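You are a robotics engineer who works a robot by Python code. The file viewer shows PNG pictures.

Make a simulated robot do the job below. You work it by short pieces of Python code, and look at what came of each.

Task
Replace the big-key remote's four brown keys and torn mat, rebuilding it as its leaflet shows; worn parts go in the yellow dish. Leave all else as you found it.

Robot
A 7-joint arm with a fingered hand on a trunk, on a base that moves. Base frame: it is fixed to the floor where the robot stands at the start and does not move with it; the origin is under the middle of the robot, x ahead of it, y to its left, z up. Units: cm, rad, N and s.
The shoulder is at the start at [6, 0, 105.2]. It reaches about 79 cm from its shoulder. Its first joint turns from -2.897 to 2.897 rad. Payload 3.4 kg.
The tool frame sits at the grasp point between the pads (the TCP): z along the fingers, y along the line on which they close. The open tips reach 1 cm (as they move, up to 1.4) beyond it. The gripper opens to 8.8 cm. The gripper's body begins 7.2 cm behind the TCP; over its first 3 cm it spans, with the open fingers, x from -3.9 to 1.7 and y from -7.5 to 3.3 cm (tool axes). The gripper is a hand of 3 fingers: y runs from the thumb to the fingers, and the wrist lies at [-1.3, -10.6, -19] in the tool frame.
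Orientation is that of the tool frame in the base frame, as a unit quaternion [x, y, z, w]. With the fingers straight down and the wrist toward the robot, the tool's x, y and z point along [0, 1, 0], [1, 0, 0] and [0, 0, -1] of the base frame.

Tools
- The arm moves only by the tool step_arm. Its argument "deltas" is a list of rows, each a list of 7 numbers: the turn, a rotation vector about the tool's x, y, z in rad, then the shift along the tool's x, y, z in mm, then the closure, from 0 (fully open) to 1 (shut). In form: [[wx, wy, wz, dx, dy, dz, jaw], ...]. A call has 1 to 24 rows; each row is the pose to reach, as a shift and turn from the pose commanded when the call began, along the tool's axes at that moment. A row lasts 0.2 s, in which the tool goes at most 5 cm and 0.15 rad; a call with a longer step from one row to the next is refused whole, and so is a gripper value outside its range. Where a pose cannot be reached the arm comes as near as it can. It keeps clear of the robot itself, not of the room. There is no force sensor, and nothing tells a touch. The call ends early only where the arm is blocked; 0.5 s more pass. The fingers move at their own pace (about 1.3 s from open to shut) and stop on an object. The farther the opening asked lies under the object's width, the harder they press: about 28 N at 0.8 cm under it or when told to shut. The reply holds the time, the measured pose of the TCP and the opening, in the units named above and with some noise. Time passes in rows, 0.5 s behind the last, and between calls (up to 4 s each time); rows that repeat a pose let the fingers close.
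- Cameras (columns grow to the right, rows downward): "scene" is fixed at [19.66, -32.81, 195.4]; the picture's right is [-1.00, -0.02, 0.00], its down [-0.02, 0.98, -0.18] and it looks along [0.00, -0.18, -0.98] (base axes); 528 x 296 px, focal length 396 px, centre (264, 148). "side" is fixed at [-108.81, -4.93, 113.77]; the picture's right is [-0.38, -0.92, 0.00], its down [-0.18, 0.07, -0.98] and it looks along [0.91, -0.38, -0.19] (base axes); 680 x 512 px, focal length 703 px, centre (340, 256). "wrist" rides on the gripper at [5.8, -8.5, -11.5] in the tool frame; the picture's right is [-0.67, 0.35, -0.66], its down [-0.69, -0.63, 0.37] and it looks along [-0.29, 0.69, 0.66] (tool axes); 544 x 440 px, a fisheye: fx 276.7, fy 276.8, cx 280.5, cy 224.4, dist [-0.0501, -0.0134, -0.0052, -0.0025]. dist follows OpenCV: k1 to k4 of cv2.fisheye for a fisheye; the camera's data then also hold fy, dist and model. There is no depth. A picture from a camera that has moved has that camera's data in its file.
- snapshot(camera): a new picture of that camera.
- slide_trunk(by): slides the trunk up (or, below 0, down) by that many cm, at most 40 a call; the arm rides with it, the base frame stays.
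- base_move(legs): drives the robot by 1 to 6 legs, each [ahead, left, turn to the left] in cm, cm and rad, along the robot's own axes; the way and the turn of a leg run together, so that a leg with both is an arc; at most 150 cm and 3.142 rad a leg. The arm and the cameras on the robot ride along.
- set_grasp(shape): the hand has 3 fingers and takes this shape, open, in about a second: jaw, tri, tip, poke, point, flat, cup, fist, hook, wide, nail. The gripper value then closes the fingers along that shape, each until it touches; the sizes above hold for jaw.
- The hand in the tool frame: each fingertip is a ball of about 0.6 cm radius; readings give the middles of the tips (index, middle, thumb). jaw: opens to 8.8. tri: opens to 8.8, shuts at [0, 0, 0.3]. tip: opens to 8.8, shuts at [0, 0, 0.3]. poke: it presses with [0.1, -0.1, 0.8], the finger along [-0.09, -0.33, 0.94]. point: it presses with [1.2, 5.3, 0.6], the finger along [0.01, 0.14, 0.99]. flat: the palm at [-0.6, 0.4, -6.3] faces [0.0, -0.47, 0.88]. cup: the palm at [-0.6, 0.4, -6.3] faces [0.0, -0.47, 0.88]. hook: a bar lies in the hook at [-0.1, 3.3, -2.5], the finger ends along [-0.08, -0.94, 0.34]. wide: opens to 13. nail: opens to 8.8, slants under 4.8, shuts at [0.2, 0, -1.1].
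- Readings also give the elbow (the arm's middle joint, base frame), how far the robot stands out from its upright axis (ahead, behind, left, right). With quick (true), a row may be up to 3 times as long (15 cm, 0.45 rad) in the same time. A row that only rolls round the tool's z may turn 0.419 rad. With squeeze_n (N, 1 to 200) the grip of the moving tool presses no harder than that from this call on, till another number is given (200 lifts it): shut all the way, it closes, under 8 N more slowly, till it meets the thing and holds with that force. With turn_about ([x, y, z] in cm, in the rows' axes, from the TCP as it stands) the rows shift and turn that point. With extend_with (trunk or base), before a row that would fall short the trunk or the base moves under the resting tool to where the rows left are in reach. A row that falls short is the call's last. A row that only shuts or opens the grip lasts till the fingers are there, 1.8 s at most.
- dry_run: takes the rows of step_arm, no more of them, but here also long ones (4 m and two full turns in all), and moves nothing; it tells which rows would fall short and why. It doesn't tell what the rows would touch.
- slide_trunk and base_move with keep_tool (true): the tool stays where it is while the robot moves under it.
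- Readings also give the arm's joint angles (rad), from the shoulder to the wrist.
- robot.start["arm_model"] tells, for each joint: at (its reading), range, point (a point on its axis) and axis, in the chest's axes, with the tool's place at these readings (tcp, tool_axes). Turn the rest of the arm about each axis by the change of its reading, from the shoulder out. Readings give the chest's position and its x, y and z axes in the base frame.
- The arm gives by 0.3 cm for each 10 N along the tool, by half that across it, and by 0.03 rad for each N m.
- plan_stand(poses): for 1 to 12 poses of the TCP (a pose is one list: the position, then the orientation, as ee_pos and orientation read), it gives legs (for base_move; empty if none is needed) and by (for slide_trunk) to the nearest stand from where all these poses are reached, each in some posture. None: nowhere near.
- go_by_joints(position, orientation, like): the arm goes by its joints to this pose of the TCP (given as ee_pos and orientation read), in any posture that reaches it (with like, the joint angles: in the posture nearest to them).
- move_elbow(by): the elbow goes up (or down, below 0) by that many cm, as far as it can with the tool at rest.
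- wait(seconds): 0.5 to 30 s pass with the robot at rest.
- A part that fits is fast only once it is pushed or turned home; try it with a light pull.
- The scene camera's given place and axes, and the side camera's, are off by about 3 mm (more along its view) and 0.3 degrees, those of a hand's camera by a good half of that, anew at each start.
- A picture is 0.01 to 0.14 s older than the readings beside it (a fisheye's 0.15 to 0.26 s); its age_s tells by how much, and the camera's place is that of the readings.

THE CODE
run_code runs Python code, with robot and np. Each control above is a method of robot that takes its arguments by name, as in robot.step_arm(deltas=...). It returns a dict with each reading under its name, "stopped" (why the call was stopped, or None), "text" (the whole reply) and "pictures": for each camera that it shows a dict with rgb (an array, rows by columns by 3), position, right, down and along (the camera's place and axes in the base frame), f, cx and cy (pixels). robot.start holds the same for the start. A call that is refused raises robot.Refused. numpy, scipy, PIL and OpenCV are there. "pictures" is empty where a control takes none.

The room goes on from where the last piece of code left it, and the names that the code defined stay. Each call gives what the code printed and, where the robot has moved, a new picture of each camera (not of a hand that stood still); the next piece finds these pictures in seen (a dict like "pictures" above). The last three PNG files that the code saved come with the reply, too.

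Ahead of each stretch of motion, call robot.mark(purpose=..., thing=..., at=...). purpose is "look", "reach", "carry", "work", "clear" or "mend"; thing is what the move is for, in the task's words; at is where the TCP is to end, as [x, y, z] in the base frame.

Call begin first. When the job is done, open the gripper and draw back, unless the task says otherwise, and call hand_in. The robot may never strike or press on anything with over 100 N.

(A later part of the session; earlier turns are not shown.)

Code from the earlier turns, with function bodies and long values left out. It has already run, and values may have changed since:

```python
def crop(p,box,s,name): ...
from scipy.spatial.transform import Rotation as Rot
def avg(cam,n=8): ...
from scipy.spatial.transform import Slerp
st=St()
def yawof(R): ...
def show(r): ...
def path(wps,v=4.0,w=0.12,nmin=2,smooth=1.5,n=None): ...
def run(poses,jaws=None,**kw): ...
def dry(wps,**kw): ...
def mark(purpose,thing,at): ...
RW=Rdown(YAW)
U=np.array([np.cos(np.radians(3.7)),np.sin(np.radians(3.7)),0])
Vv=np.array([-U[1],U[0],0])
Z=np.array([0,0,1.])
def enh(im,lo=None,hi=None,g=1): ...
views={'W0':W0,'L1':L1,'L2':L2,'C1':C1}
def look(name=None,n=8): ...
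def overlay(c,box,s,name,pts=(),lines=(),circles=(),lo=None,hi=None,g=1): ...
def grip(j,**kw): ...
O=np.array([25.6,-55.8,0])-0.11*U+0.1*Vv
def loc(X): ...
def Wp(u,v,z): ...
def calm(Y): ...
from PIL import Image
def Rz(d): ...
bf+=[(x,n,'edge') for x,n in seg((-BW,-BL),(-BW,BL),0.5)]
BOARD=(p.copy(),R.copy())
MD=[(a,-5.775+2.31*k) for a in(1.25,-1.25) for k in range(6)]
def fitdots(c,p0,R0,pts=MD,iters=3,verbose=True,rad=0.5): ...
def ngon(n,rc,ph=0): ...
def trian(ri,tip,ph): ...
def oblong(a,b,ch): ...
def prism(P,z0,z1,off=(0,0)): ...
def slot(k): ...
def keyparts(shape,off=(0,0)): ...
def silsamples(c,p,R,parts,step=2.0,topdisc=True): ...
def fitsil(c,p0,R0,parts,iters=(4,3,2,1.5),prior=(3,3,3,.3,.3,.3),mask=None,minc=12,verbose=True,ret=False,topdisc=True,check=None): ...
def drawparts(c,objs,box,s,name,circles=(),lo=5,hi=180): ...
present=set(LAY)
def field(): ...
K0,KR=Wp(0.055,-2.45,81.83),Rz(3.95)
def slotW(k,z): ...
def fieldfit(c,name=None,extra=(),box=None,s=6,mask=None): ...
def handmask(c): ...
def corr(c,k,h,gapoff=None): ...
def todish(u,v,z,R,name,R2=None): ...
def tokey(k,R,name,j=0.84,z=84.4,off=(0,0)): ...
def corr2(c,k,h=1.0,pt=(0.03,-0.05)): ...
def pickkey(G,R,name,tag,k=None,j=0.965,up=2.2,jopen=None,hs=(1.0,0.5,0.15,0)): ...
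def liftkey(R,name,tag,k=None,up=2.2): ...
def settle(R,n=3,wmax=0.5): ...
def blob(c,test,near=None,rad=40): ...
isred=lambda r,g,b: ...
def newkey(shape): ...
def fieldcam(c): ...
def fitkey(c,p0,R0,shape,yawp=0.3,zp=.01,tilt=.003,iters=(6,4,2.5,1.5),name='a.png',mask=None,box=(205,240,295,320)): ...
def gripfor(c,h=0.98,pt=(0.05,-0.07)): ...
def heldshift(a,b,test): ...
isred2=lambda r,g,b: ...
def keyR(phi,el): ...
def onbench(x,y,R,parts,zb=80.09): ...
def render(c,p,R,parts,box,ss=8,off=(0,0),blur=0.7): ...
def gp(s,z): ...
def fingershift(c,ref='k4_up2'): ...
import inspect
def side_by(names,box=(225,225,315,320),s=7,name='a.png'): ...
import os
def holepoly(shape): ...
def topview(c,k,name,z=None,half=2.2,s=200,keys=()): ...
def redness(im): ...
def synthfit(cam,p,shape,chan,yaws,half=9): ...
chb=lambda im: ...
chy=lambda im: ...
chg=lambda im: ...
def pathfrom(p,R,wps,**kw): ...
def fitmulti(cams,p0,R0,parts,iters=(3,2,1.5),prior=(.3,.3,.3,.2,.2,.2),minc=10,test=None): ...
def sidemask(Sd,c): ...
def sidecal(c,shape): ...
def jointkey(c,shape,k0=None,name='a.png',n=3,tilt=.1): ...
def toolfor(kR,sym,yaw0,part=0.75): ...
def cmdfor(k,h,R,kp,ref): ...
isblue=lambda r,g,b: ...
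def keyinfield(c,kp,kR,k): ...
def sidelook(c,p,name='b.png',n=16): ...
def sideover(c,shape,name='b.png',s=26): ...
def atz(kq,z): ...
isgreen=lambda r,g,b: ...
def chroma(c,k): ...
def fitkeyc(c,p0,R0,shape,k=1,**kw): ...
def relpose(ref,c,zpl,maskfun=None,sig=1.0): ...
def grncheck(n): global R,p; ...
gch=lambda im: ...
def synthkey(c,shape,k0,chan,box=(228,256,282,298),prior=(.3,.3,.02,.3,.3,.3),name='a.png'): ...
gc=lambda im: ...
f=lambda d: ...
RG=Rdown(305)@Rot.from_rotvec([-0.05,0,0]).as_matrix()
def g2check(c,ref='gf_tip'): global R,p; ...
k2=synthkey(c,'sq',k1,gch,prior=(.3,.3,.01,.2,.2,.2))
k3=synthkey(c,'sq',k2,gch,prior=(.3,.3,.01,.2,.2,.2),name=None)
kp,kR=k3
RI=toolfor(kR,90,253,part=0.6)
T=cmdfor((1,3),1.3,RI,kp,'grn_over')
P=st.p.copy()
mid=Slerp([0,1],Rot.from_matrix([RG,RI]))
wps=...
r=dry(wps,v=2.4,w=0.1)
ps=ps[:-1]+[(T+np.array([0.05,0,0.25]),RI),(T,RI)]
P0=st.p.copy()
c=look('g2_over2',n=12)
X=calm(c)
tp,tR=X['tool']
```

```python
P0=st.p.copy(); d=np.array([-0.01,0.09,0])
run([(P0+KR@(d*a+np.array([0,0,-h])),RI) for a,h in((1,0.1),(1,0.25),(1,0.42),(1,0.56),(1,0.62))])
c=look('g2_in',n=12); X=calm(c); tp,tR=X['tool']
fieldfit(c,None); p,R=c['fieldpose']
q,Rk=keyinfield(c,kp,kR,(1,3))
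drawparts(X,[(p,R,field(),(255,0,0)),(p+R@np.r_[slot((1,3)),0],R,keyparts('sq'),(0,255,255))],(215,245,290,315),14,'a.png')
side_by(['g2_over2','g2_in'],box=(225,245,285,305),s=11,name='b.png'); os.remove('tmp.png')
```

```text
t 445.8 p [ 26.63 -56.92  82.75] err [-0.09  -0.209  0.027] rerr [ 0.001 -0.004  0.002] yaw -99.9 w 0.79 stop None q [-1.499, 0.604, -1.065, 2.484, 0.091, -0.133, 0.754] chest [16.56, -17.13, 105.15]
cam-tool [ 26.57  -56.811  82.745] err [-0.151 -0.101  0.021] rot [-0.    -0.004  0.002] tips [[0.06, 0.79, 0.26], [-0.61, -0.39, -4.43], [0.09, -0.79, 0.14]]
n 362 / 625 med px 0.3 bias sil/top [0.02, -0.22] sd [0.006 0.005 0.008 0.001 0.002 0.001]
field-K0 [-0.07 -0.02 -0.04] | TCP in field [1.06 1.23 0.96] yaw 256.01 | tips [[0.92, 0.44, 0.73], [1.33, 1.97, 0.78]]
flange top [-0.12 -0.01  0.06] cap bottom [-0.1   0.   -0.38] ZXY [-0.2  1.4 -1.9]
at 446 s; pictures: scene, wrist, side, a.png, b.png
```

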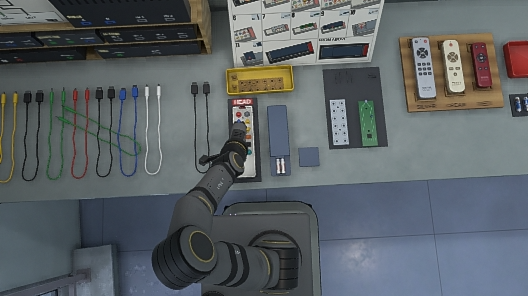

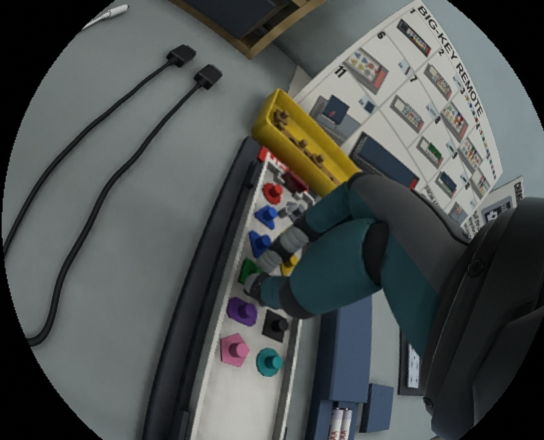

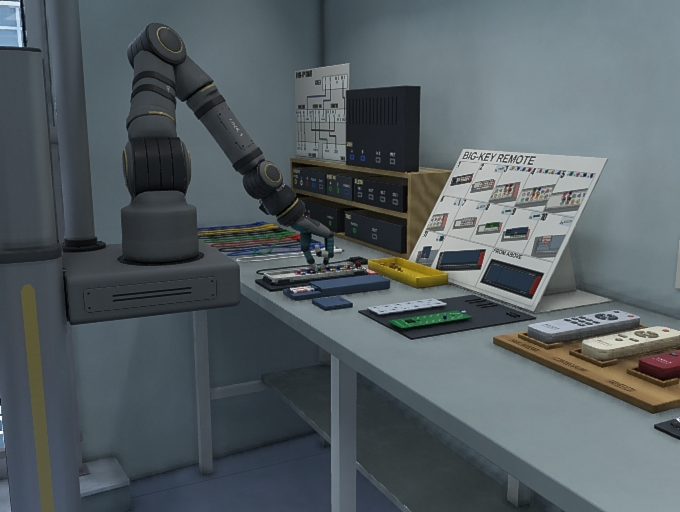

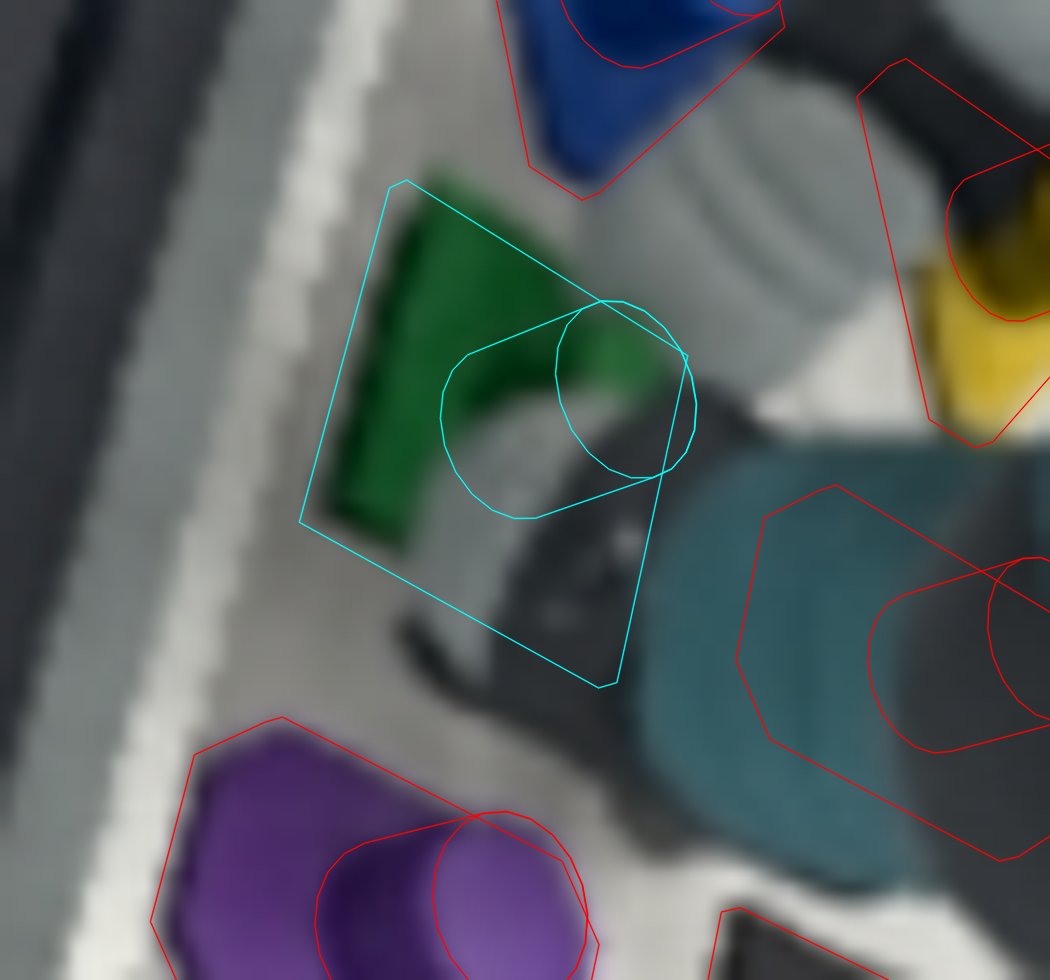

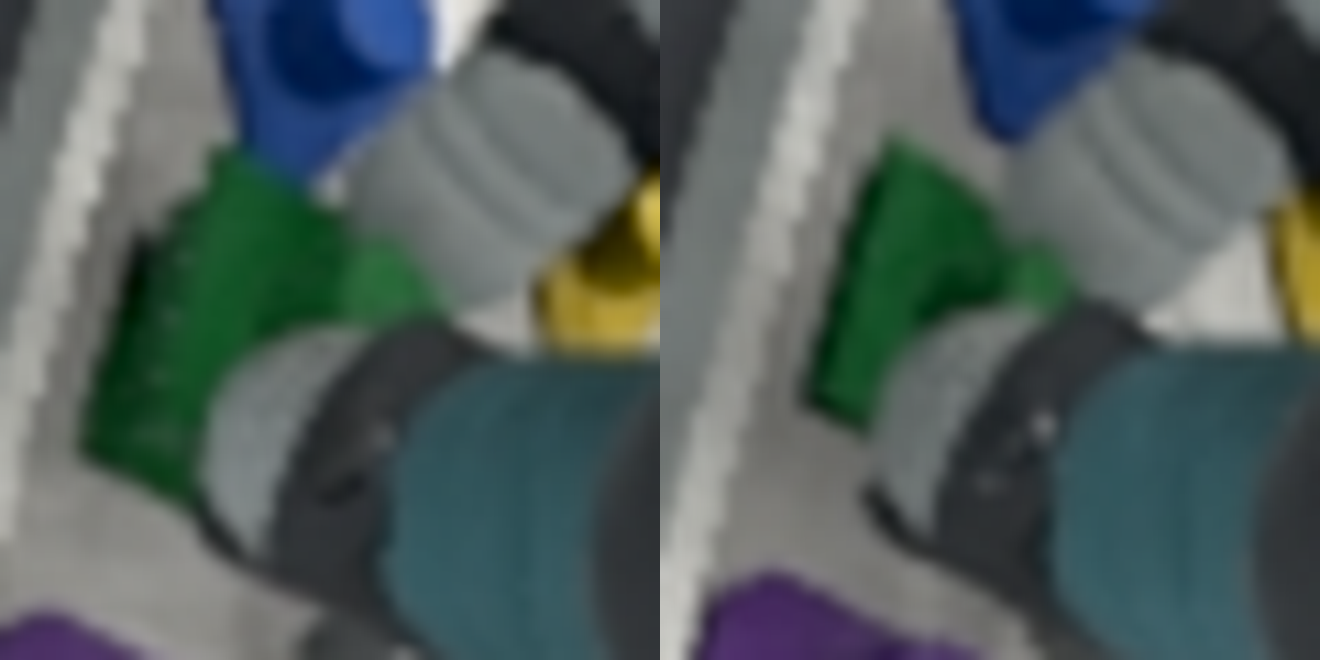

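```python
mark('clear','new green key',st.p+1.8*Z)
grip(0.855)
c=look('g2_open',n=12); X=calm(c)
fieldfit(c,None); p,R=c['fieldpose']
drawparts(X,[(p,R,field(),(255,0,0)),(p+R@np.r_[slot((1,3)),0],R,keyparts('sq'),(0,255,255))],(215,245,290,315),14,'a.png')
```

```text
t 446.9 p [ 26.62 -56.87  82.7 ] err [-0.1   -0.159 -0.023] rerr [ 0.001 -0.004  0.002] yaw -99.9 w 1.24 stop None q [-1.499, 0.604, -1.063, 2.484, 0.093, -0.134, 0.754] chest [16.56, -17.14, 105.15]
cam-tool [ 26.561 -56.765  82.7  ] err [-0.16  -0.055 -0.023] rot [ 0.    -0.004  0.001] tips [[0.09, 1.1, 0.33], [-0.61, -0.39, -4.43], [0.12, -0.91, 0.12]]
n 347 / 629 med px 0.3 bias sil/top [0.0, -0.2] sd [0.006 0.005 0.008 0.001 0.002 0.001]
field-K0 [-0.09  0.01  0.05] | TCP in field [1.07 1.25 0.82] yaw 256.07 | tips [[0.87, 0.15, 0.54], [1.4, 2.1, 0.65]]
at 447 s; pictures: scene, wrist, side, a.png
```

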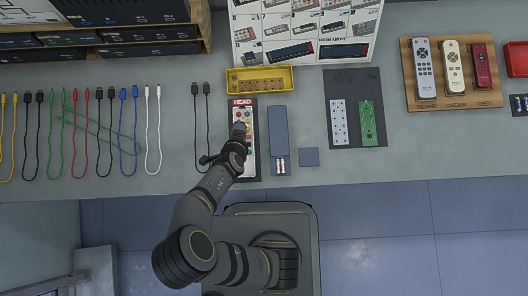

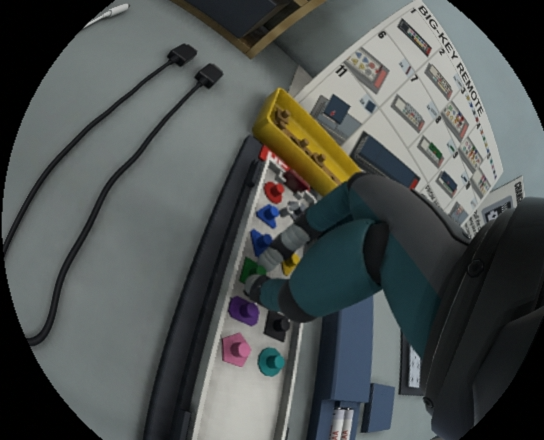

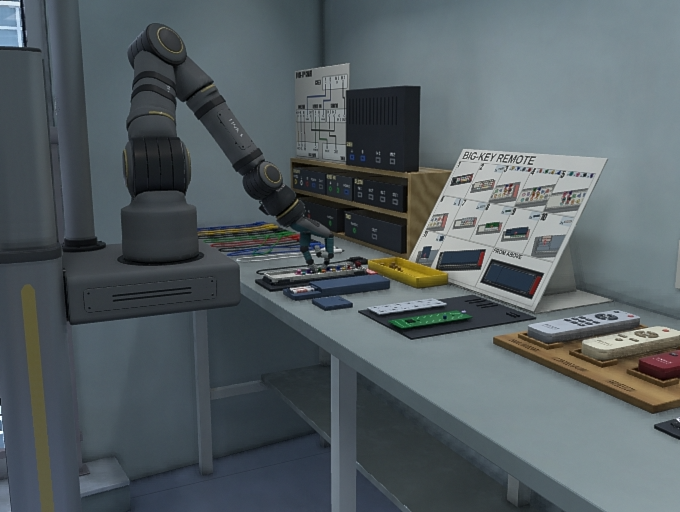

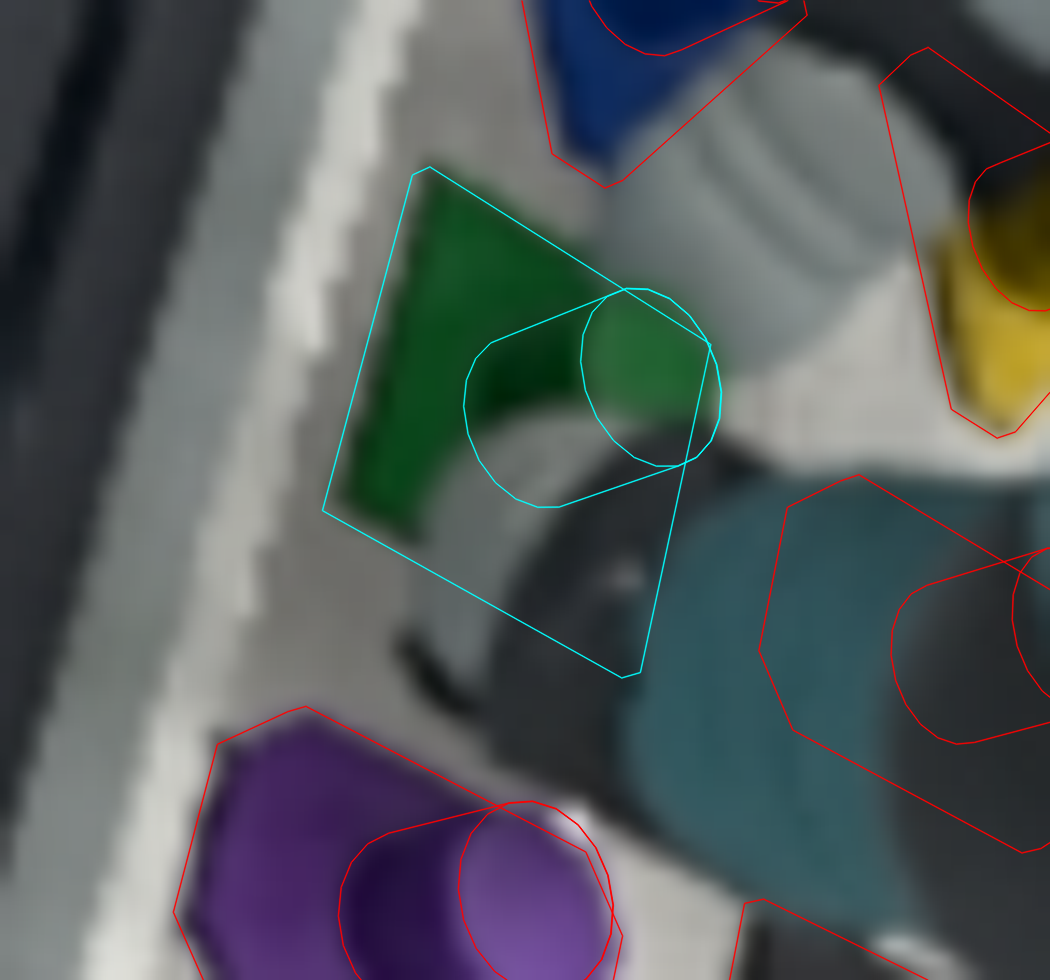

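```python
side_by(['red_open','g2_open','yel_open'],box=(225,235,305,315),s=6.5,name='b.png'); os.remove('tmp.png')
print(st.last['width'],st.last['fingertips'])
```

```text
1.24 [[0.09, 1.1, 0.33], [-0.61, -0.39, -4.43], [0.12, -0.91, 0.12]]
at 447 s; pictures: b.png
```

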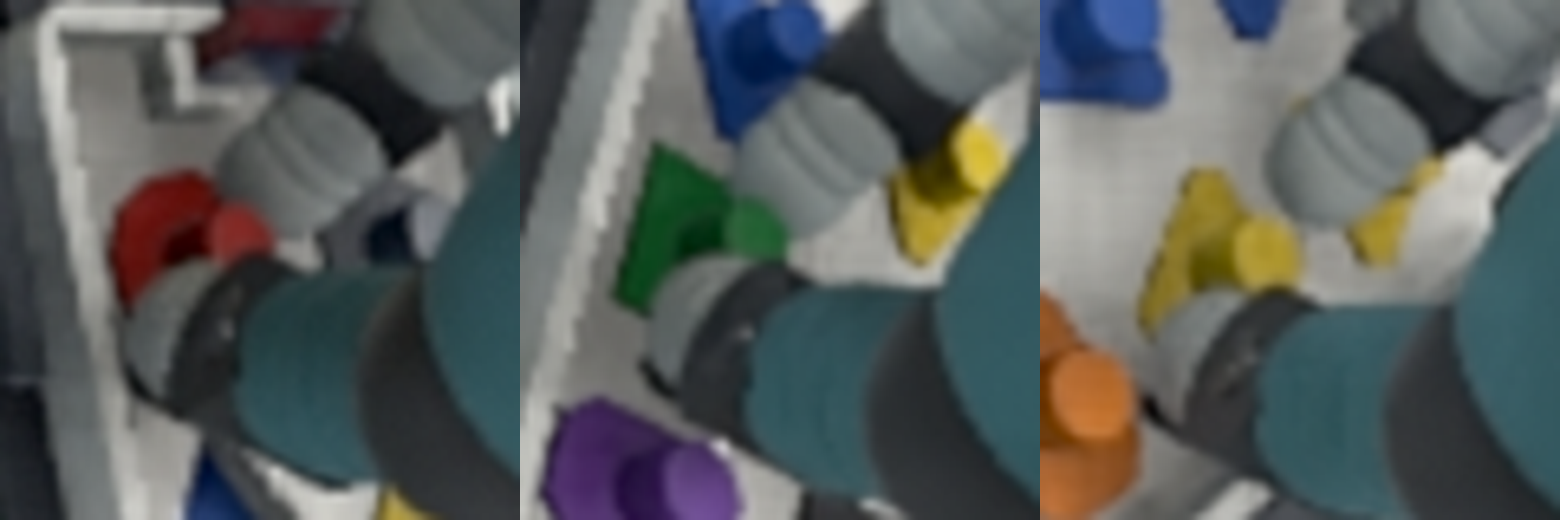

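```python
P0=st.p.copy()
run([(P0+0.15*Z,RI),(P0+0.22*Z,RI),(P0+0.22*Z,RI)],0.835)
c=look('g2_open2',n=12); X=calm(c)
fieldfit(c,None); p,R=c['fieldpose']
drawparts(X,[(p,R,field(),(255,0,0)),(p+R@np.r_[slot((1,3)),0],R,keyparts('sq'),(0,255,255))],(215,245,290,315),14,'a.png')
```

```text
t 448.3 p [ 26.49 -56.74  82.81] err [-0.23  -0.029 -0.133] rerr [ 0.001 -0.004  0.002] yaw -99.9 w 1.24 stop None q [-1.51, 0.597, -1.077, 2.487, 0.091, -0.127, 0.75] chest [16.56, -17.15, 105.15]
cam-tool [ 26.46  -56.79   82.834] err [-0.261 -0.08  -0.11 ] rot [ 0.    -0.004  0.001] tips [[0.17, 1.1, 0.36], [-0.61, -0.39, -4.43], [0.11, -1.38, 0.35]]
n 338 / 625 med px 0.39 bias sil/top [0.01, -0.2] sd [0.007 0.005 0.009 0.001 0.002 0.001]
field-K0 [-0.19  0.05 -0.05] | TCP in field [1.06 1.26 1.04] yaw 256.06 | tips [[0.94, 0.14, 0.73], [1.48, 2.56, 0.62]]
at 457 s; pictures: scene, wrist, side, a.png
```

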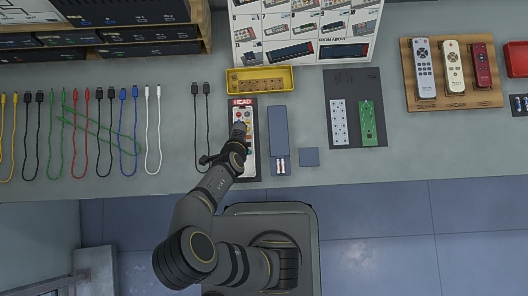

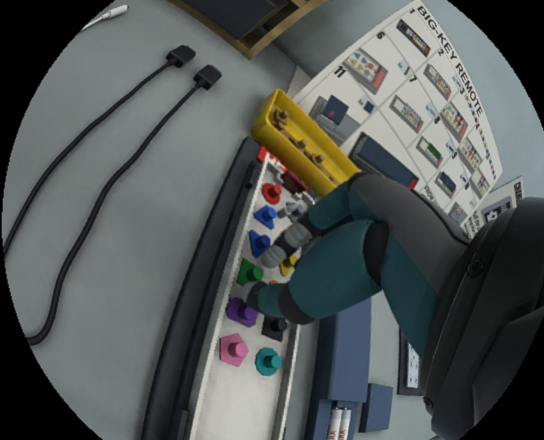

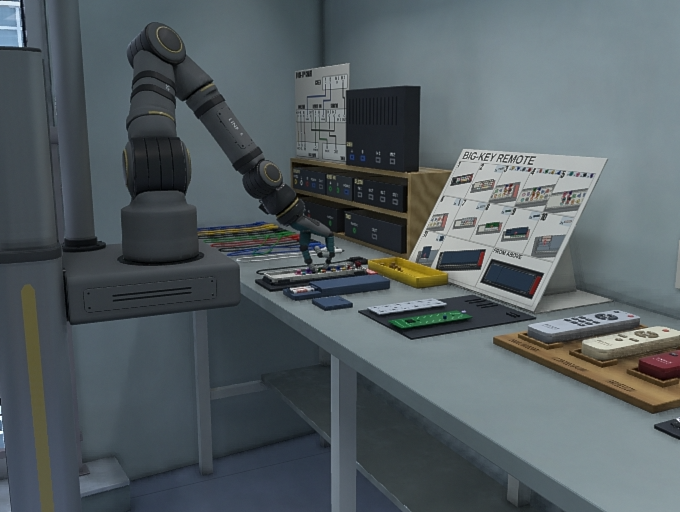

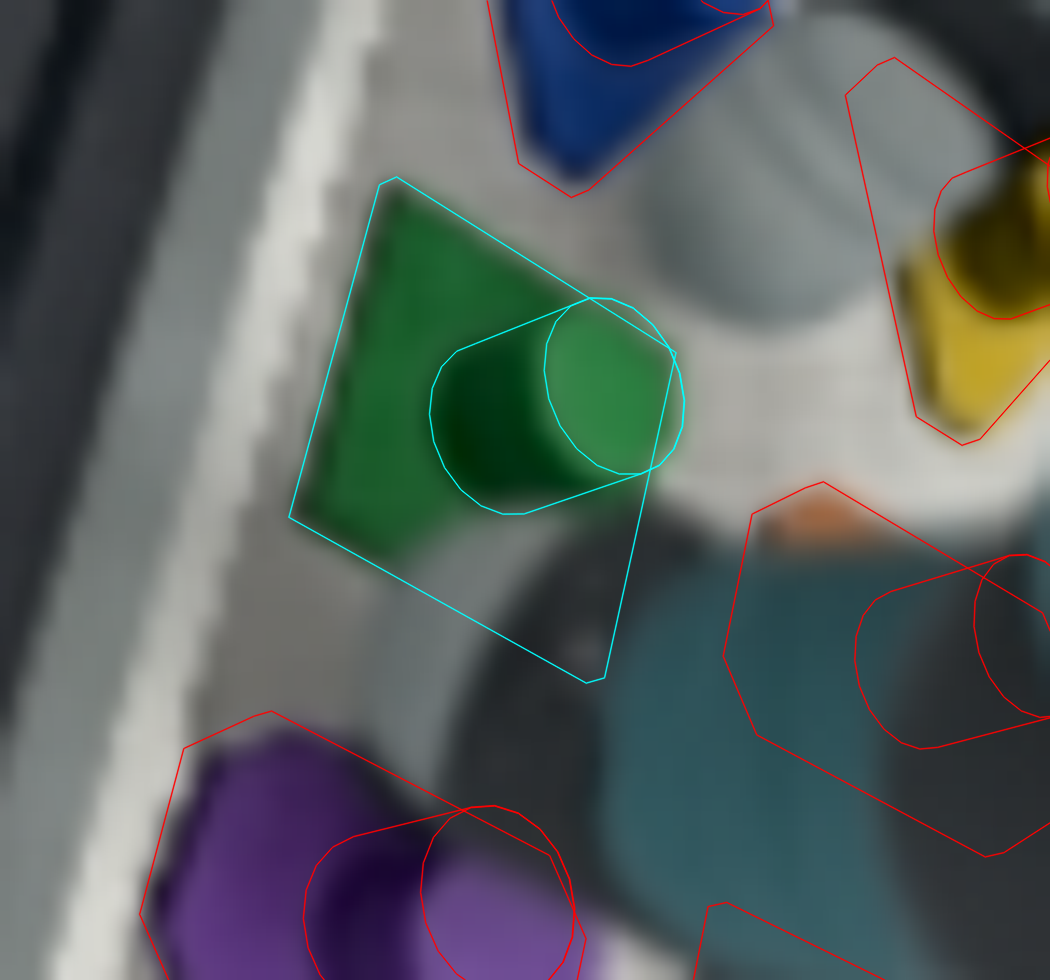

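```python
present.add((1,3))
P0=st.p.copy(); dy=RI[:,1]*np.array([1,1,0])*0.2
mark('clear','new green key',P0+dy+3.5*Z)
run([(P0+dy*0.7,RI),(P0+dy+0.05*Z,RI),(P0+dy+0.3*Z,RI),(P0+dy+0.8*Z,RI),(P0+dy+1.6*Z,RI),(P0+dy+2.6*Z,RI),(P0+dy+3.3*Z,RI),(P0+dy+3.5*Z,RI)],0.84)
c=look('keys_done',n=12); X=calm(c)
fieldfit(c,'a.png',box=(175,180,325,385),s=5.5)
S=avg('side',24); crop(enh(S['rgbf'],10,200,0.8),(285,255,365,290),14,'b.png');
```

```text
t 459.4 p [ 26.51 -56.93  86.3 ] err [-0.176 -0.023 -0.143] rerr [ 0.001 -0.004  0.002] yaw -99.9 w 1.57 stop None q [-1.696, 0.511, -1.302, 2.491, 0.065, -0.007, 0.696] chest [16.59, -17.17, 105.08]
cam-tool [ 26.494 -57.003  86.403] err [-0.193 -0.095 -0.04 ] rot [-0.    -0.004  0.001] tips [[0.04, 1.31, 0.32], [-0.72, -0.35, -3.86], [0.01, -1.29, 0.26]]
n 462 / 624 med px 0.3 bias sil/top [-0.0, 0.09] sd [0.006 0.006 0.011 0.001 0.002 0.001]
field-K0 [-0.2   0.03  0.02] | TCP in field [1.07 1.07 4.51] yaw 256.0 | tips [[0.77, -0.22, 4.25], [1.37, 2.31, 4.2]]
at 459 s; pictures: scene, wrist, side, a.png, b.png
```

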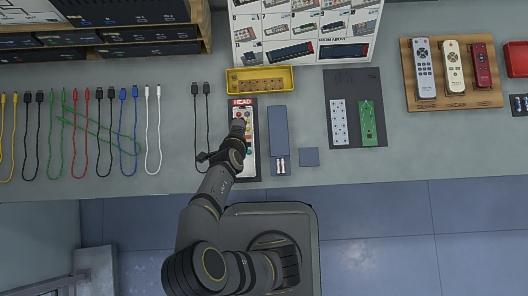

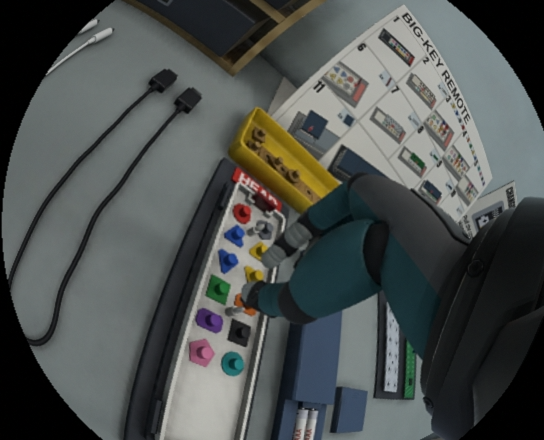

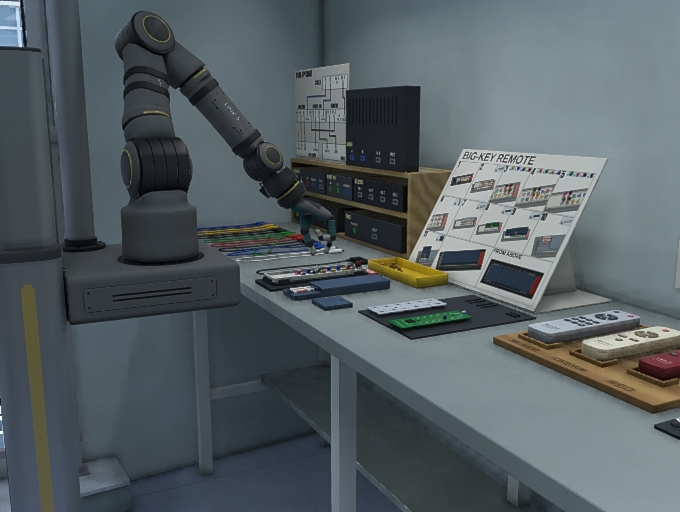

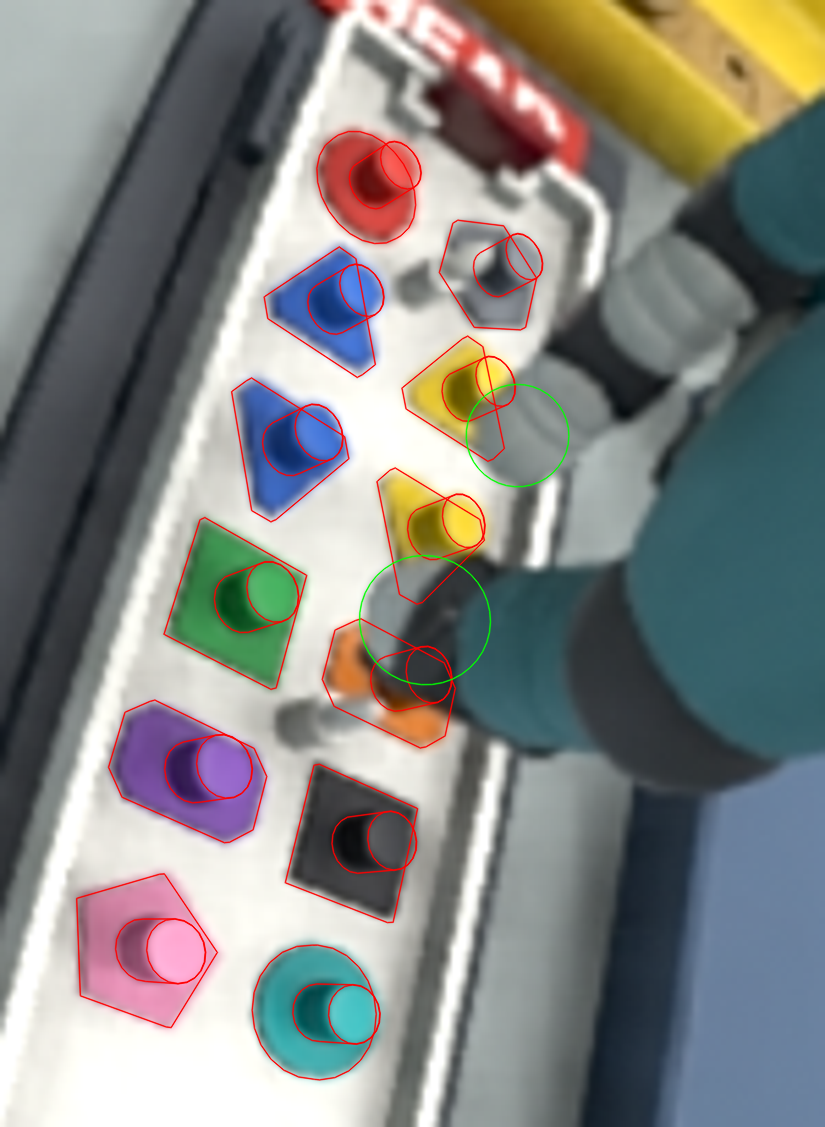

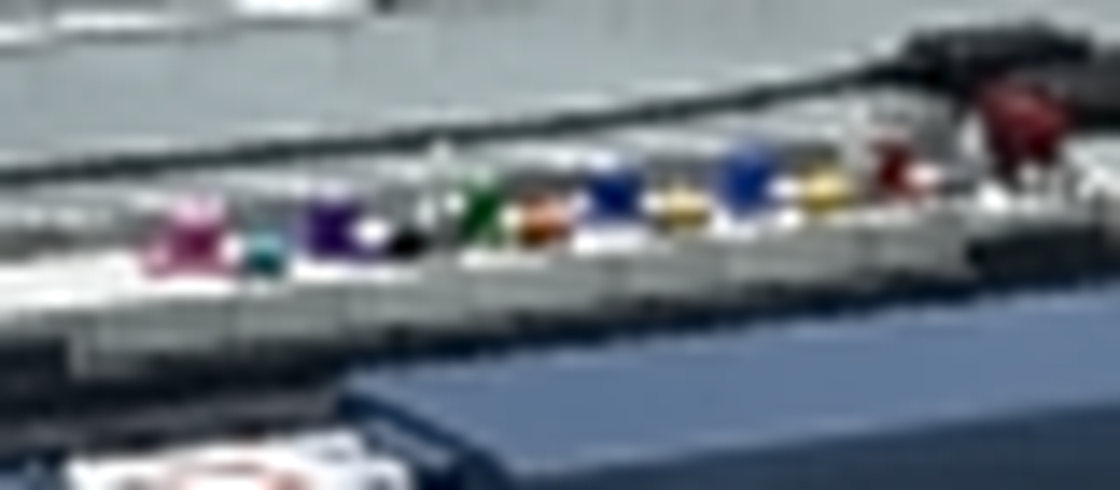

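```python
print(list(views.keys())[:70])
print('MD',np.round(MD,2).tolist()); print('BOARD',BOARD)
for n in views:
    if any(s in n for s in('mat','board','brd','bd')):
        v=views[n]; print(n,v['cmd'][0].round(2),'loc',np.round(loc(v['cmd'][0]),2),round(yawof(v['cmd'][1]),1),v['tips'].round(2).tolist())
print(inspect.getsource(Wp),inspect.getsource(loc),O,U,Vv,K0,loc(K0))
print(len(bf),bf[:3])
```

```text
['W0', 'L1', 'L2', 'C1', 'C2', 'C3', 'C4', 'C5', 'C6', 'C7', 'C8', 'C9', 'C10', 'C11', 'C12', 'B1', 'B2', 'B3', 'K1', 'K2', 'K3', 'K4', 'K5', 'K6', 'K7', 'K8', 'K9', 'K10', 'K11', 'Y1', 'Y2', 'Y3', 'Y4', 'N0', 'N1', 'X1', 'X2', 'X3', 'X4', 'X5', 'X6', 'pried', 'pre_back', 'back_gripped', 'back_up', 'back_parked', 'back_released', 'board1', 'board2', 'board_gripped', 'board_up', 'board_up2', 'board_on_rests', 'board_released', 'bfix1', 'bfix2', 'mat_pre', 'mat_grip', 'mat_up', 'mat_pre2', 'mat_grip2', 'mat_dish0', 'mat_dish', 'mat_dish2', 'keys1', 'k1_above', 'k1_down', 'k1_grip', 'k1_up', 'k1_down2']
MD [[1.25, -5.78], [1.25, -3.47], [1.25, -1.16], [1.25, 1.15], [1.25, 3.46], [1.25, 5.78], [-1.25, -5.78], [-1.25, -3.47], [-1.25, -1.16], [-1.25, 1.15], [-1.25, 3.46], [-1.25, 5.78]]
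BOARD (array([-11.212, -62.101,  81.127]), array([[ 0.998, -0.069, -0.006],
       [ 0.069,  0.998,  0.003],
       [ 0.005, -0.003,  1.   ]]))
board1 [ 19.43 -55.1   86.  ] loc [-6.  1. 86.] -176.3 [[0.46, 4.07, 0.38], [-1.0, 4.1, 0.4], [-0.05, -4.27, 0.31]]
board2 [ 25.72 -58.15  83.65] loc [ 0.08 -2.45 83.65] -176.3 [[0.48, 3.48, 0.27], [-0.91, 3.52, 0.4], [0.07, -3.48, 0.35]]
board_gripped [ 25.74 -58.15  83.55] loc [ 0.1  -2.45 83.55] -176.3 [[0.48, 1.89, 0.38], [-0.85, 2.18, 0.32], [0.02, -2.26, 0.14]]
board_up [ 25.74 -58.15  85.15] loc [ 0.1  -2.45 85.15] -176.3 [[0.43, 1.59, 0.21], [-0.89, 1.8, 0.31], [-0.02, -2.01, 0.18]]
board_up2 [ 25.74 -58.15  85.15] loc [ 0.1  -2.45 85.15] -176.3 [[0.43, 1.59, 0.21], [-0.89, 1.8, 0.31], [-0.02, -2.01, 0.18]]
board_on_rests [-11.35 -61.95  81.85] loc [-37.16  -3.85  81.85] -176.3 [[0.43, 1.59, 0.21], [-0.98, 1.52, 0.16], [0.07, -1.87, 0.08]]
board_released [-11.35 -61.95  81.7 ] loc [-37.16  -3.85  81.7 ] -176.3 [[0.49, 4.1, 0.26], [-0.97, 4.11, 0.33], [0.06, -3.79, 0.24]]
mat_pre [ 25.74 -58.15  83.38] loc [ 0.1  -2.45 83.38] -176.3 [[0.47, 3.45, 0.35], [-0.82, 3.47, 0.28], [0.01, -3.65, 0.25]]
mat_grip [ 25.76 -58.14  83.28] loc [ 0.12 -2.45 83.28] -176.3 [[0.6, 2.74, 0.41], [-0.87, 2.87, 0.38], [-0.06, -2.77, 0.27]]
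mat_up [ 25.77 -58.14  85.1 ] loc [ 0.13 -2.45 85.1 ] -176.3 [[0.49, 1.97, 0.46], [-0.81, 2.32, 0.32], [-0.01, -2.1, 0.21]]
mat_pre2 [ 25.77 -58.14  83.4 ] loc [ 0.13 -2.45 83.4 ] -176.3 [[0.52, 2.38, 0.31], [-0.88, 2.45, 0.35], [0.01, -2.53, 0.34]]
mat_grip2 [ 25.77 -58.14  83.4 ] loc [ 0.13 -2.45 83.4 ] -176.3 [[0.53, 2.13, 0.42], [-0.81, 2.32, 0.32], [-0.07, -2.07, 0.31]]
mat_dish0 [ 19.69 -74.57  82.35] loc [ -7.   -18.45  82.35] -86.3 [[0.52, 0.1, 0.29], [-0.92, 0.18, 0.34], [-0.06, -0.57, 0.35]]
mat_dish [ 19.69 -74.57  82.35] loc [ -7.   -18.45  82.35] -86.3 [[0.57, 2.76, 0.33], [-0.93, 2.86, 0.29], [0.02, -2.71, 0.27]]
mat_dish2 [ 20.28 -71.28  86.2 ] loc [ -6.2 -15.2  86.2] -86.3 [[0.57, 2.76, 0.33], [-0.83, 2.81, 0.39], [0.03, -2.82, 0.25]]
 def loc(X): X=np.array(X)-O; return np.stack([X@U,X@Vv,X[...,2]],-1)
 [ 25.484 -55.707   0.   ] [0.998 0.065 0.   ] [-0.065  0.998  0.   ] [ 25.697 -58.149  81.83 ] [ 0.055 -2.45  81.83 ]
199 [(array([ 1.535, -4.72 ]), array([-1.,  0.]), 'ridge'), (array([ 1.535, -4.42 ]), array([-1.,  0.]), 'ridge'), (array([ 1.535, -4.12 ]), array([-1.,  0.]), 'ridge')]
at 459 s; pictures: none, as the robot has not moved
```

```python
ims=[np.array(crop(enh(views[n]['rgbf'],0,200,0.8),(130,130,400,400),2,'tmp.png')) for n in('board_gripped','board_up','board_on_rests','mat_pre','mat_up','mat_grip2')]
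Image.fromarray(np.vstack([np.hstack(ims[:3]),np.hstack(ims[3:])])).save('a.png')
crop(enh(views['yel_above']['rgbf'],0,220,0.8),(15,15,260,205),5,'b.png')
crop(enh(S['rgbf'],0,220,0.8),(355,285,485,340),10,'c.png'); os.remove('tmp.png')
```

```text
at 459 s; pictures: a.png, b.png, c.png
```

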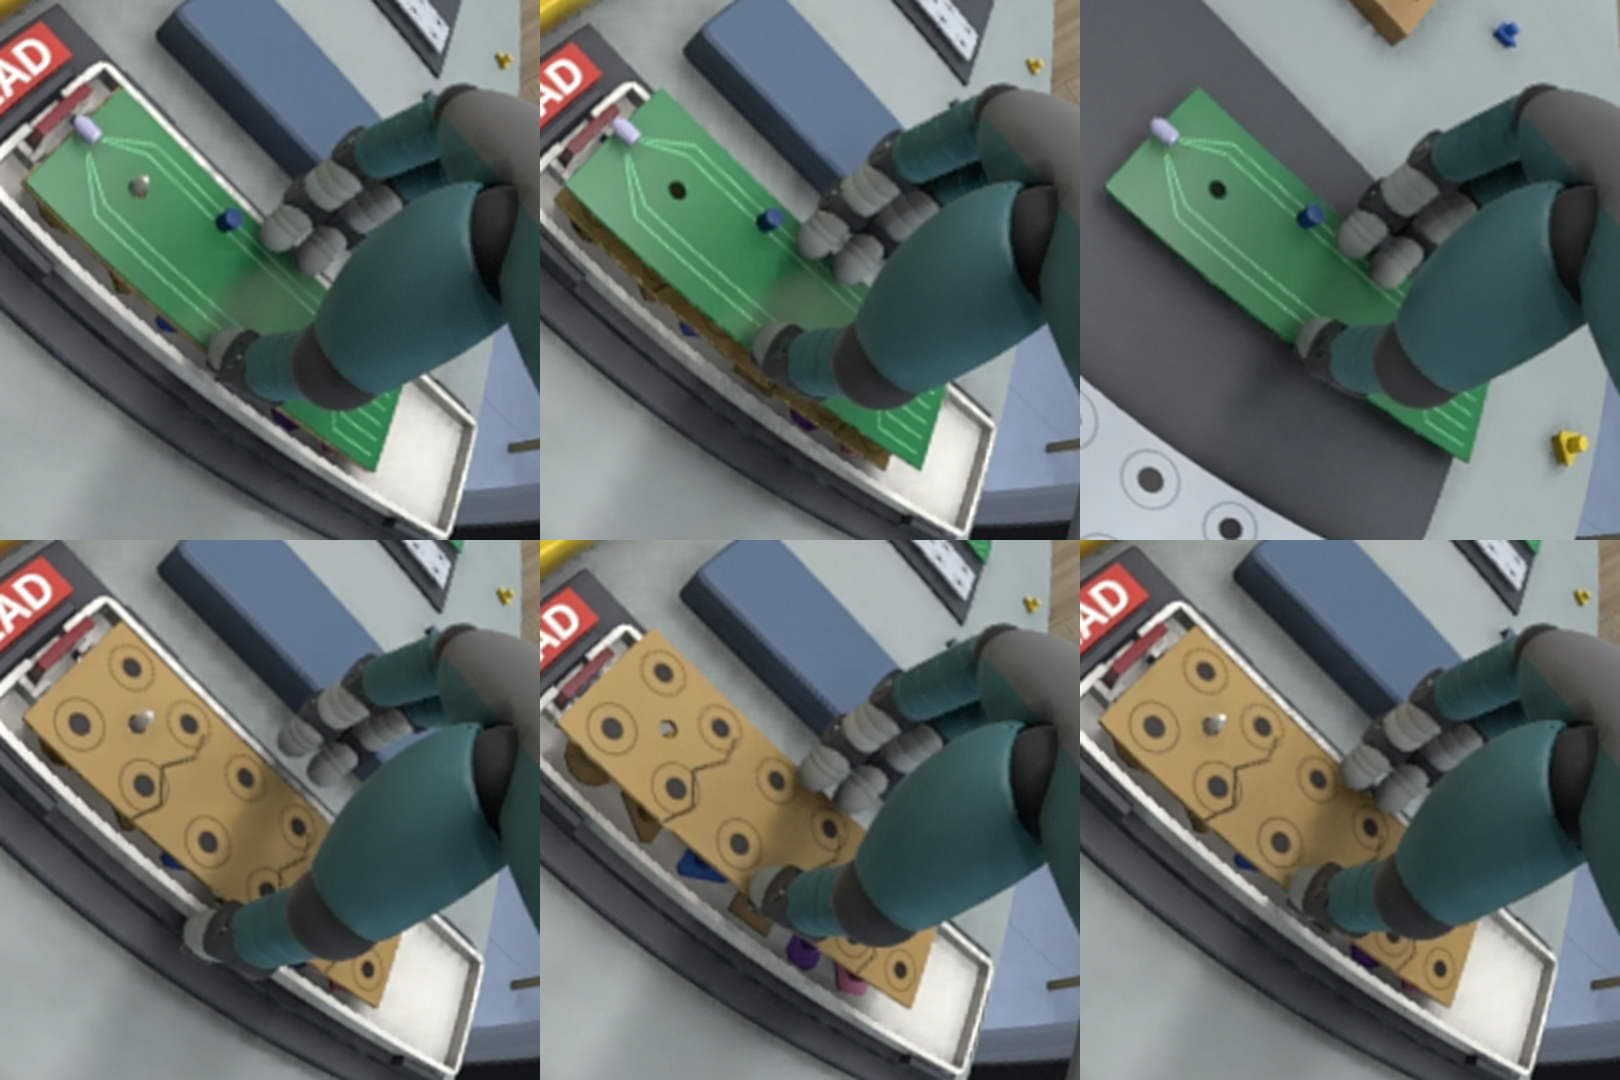

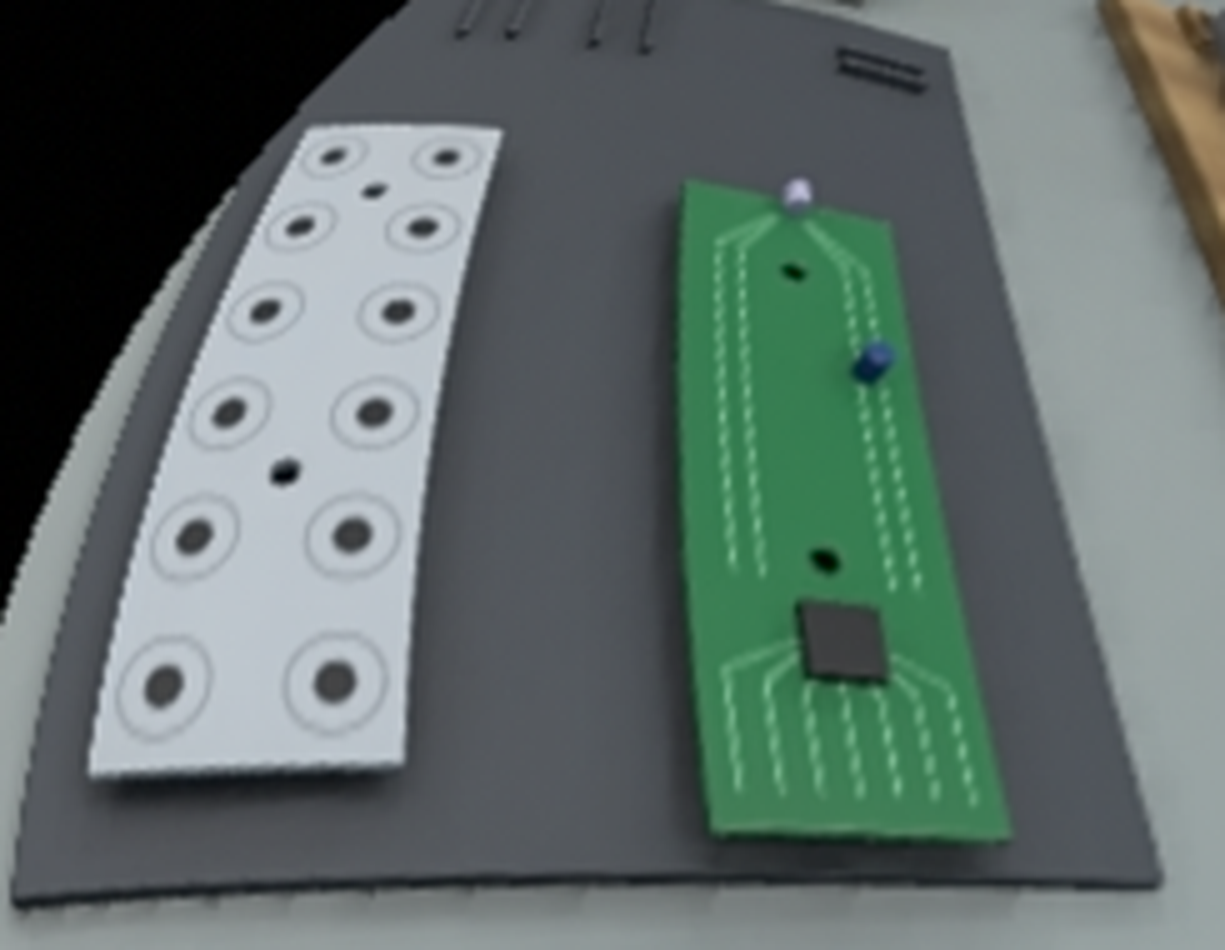

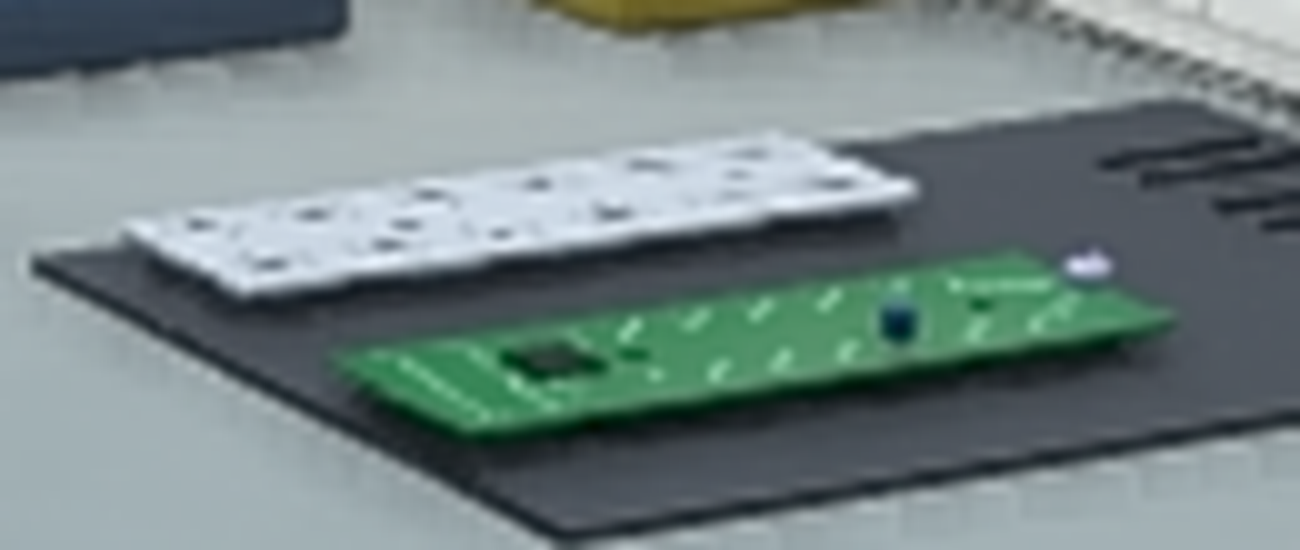

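```python
PM=np.array([-2.6,-62.15,83.2]); mark('reach','new mat',[-2.6,-62.15,81.5])
r=robot.set_grasp(shape='jaw'); st.jaw=0; show(r)
P=st.p.copy(); mid=Slerp([0,1],Rot.from_matrix([st.R,RW]))
wps=[(np.array([12,-60.5,87.0]),mid(0.55).as_matrix()),(PM+np.array([1.5,0.1,1.6]),mid(0.97).as_matrix()),(PM,RW)]
dry(wps,v=3.6)
ps=path(wps,v=3.6)
run(ps,0.36)
c=look('nm_above',n=12); X=calm(c); tp,tR=X['tool']
pm,Rm=fitdots(X,np.array([-2.6,-62.15,81.1]),Rz(3.9)); print(pm.round(2),Rot.from_matrix(Rm).as_euler('ZXY',degrees=True).round(1),'in tool',((pm-tp)@tR).round(2))
def matlines(p,R,a=2.245,b=6.9): return [[p+R@np.array([x,y,0]) for x,y in((a,b),(-a,b),(-a,-b),(a,-b),(a,b))]]
HOLES=np.array([[0,-4.62,0],[0,2.31,0]])
overlay(X,(110,140,390,400),4,'a.png',pts=[pm+Rm@np.r_[m,0] for m in MD]+[pm+Rm@h for h in HOLES],lines=matlines(pm,Rm),circles=[(tp+tR@t,0.57) for t in c['tips']])
```

```text
t 460.3 p [ 26.51 -56.93  86.3 ] err [-0.176 -0.023 -0.143] rerr [ 0.001 -0.004  0.002] yaw -99.9 w 7.88 stop None q [-1.698, 0.511, -1.302, 2.489, 0.065, -0.007, 0.698] chest [16.59, -17.17, 105.08]
14 every row is in reach
fingertips at the last pose, as now bent (base frame): [[-7.5, -63.0, 82.8], [-7.6, -61.6, 82.7], [2.3, -61.9, 83.0]]
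t 464.0 p [ -2.66 -62.13  83.05] err [-0.06  0.02 -0.15] rerr [-0.001 -0.001 -0.002] yaw -176.2 w 5.63 stop None q [-0.611, 0.976, -1.072, 1.937, 0.38, 0.492, 1.084] chest [16.56, -17.22, 105.07]
cam-tool [ -2.547 -62.1    82.936] err [ 0.053  0.05  -0.264] rot [-0.002 -0.001  0.003] tips [[0.49, 3.37, 0.29], [-0.86, 3.41, 0.3], [-0.04, -3.43, 0.32]]
n 7 rms px 0.09 sd [0.025 0.007 0.036 0.007 0.009 0.004]
[ -2.6  -62.06  81.14] [ 4.1 -0.2  0. ] in tool [-0.05 -0.01  1.85]
at 464 s; pictures: scene, wrist, side, a.png
```

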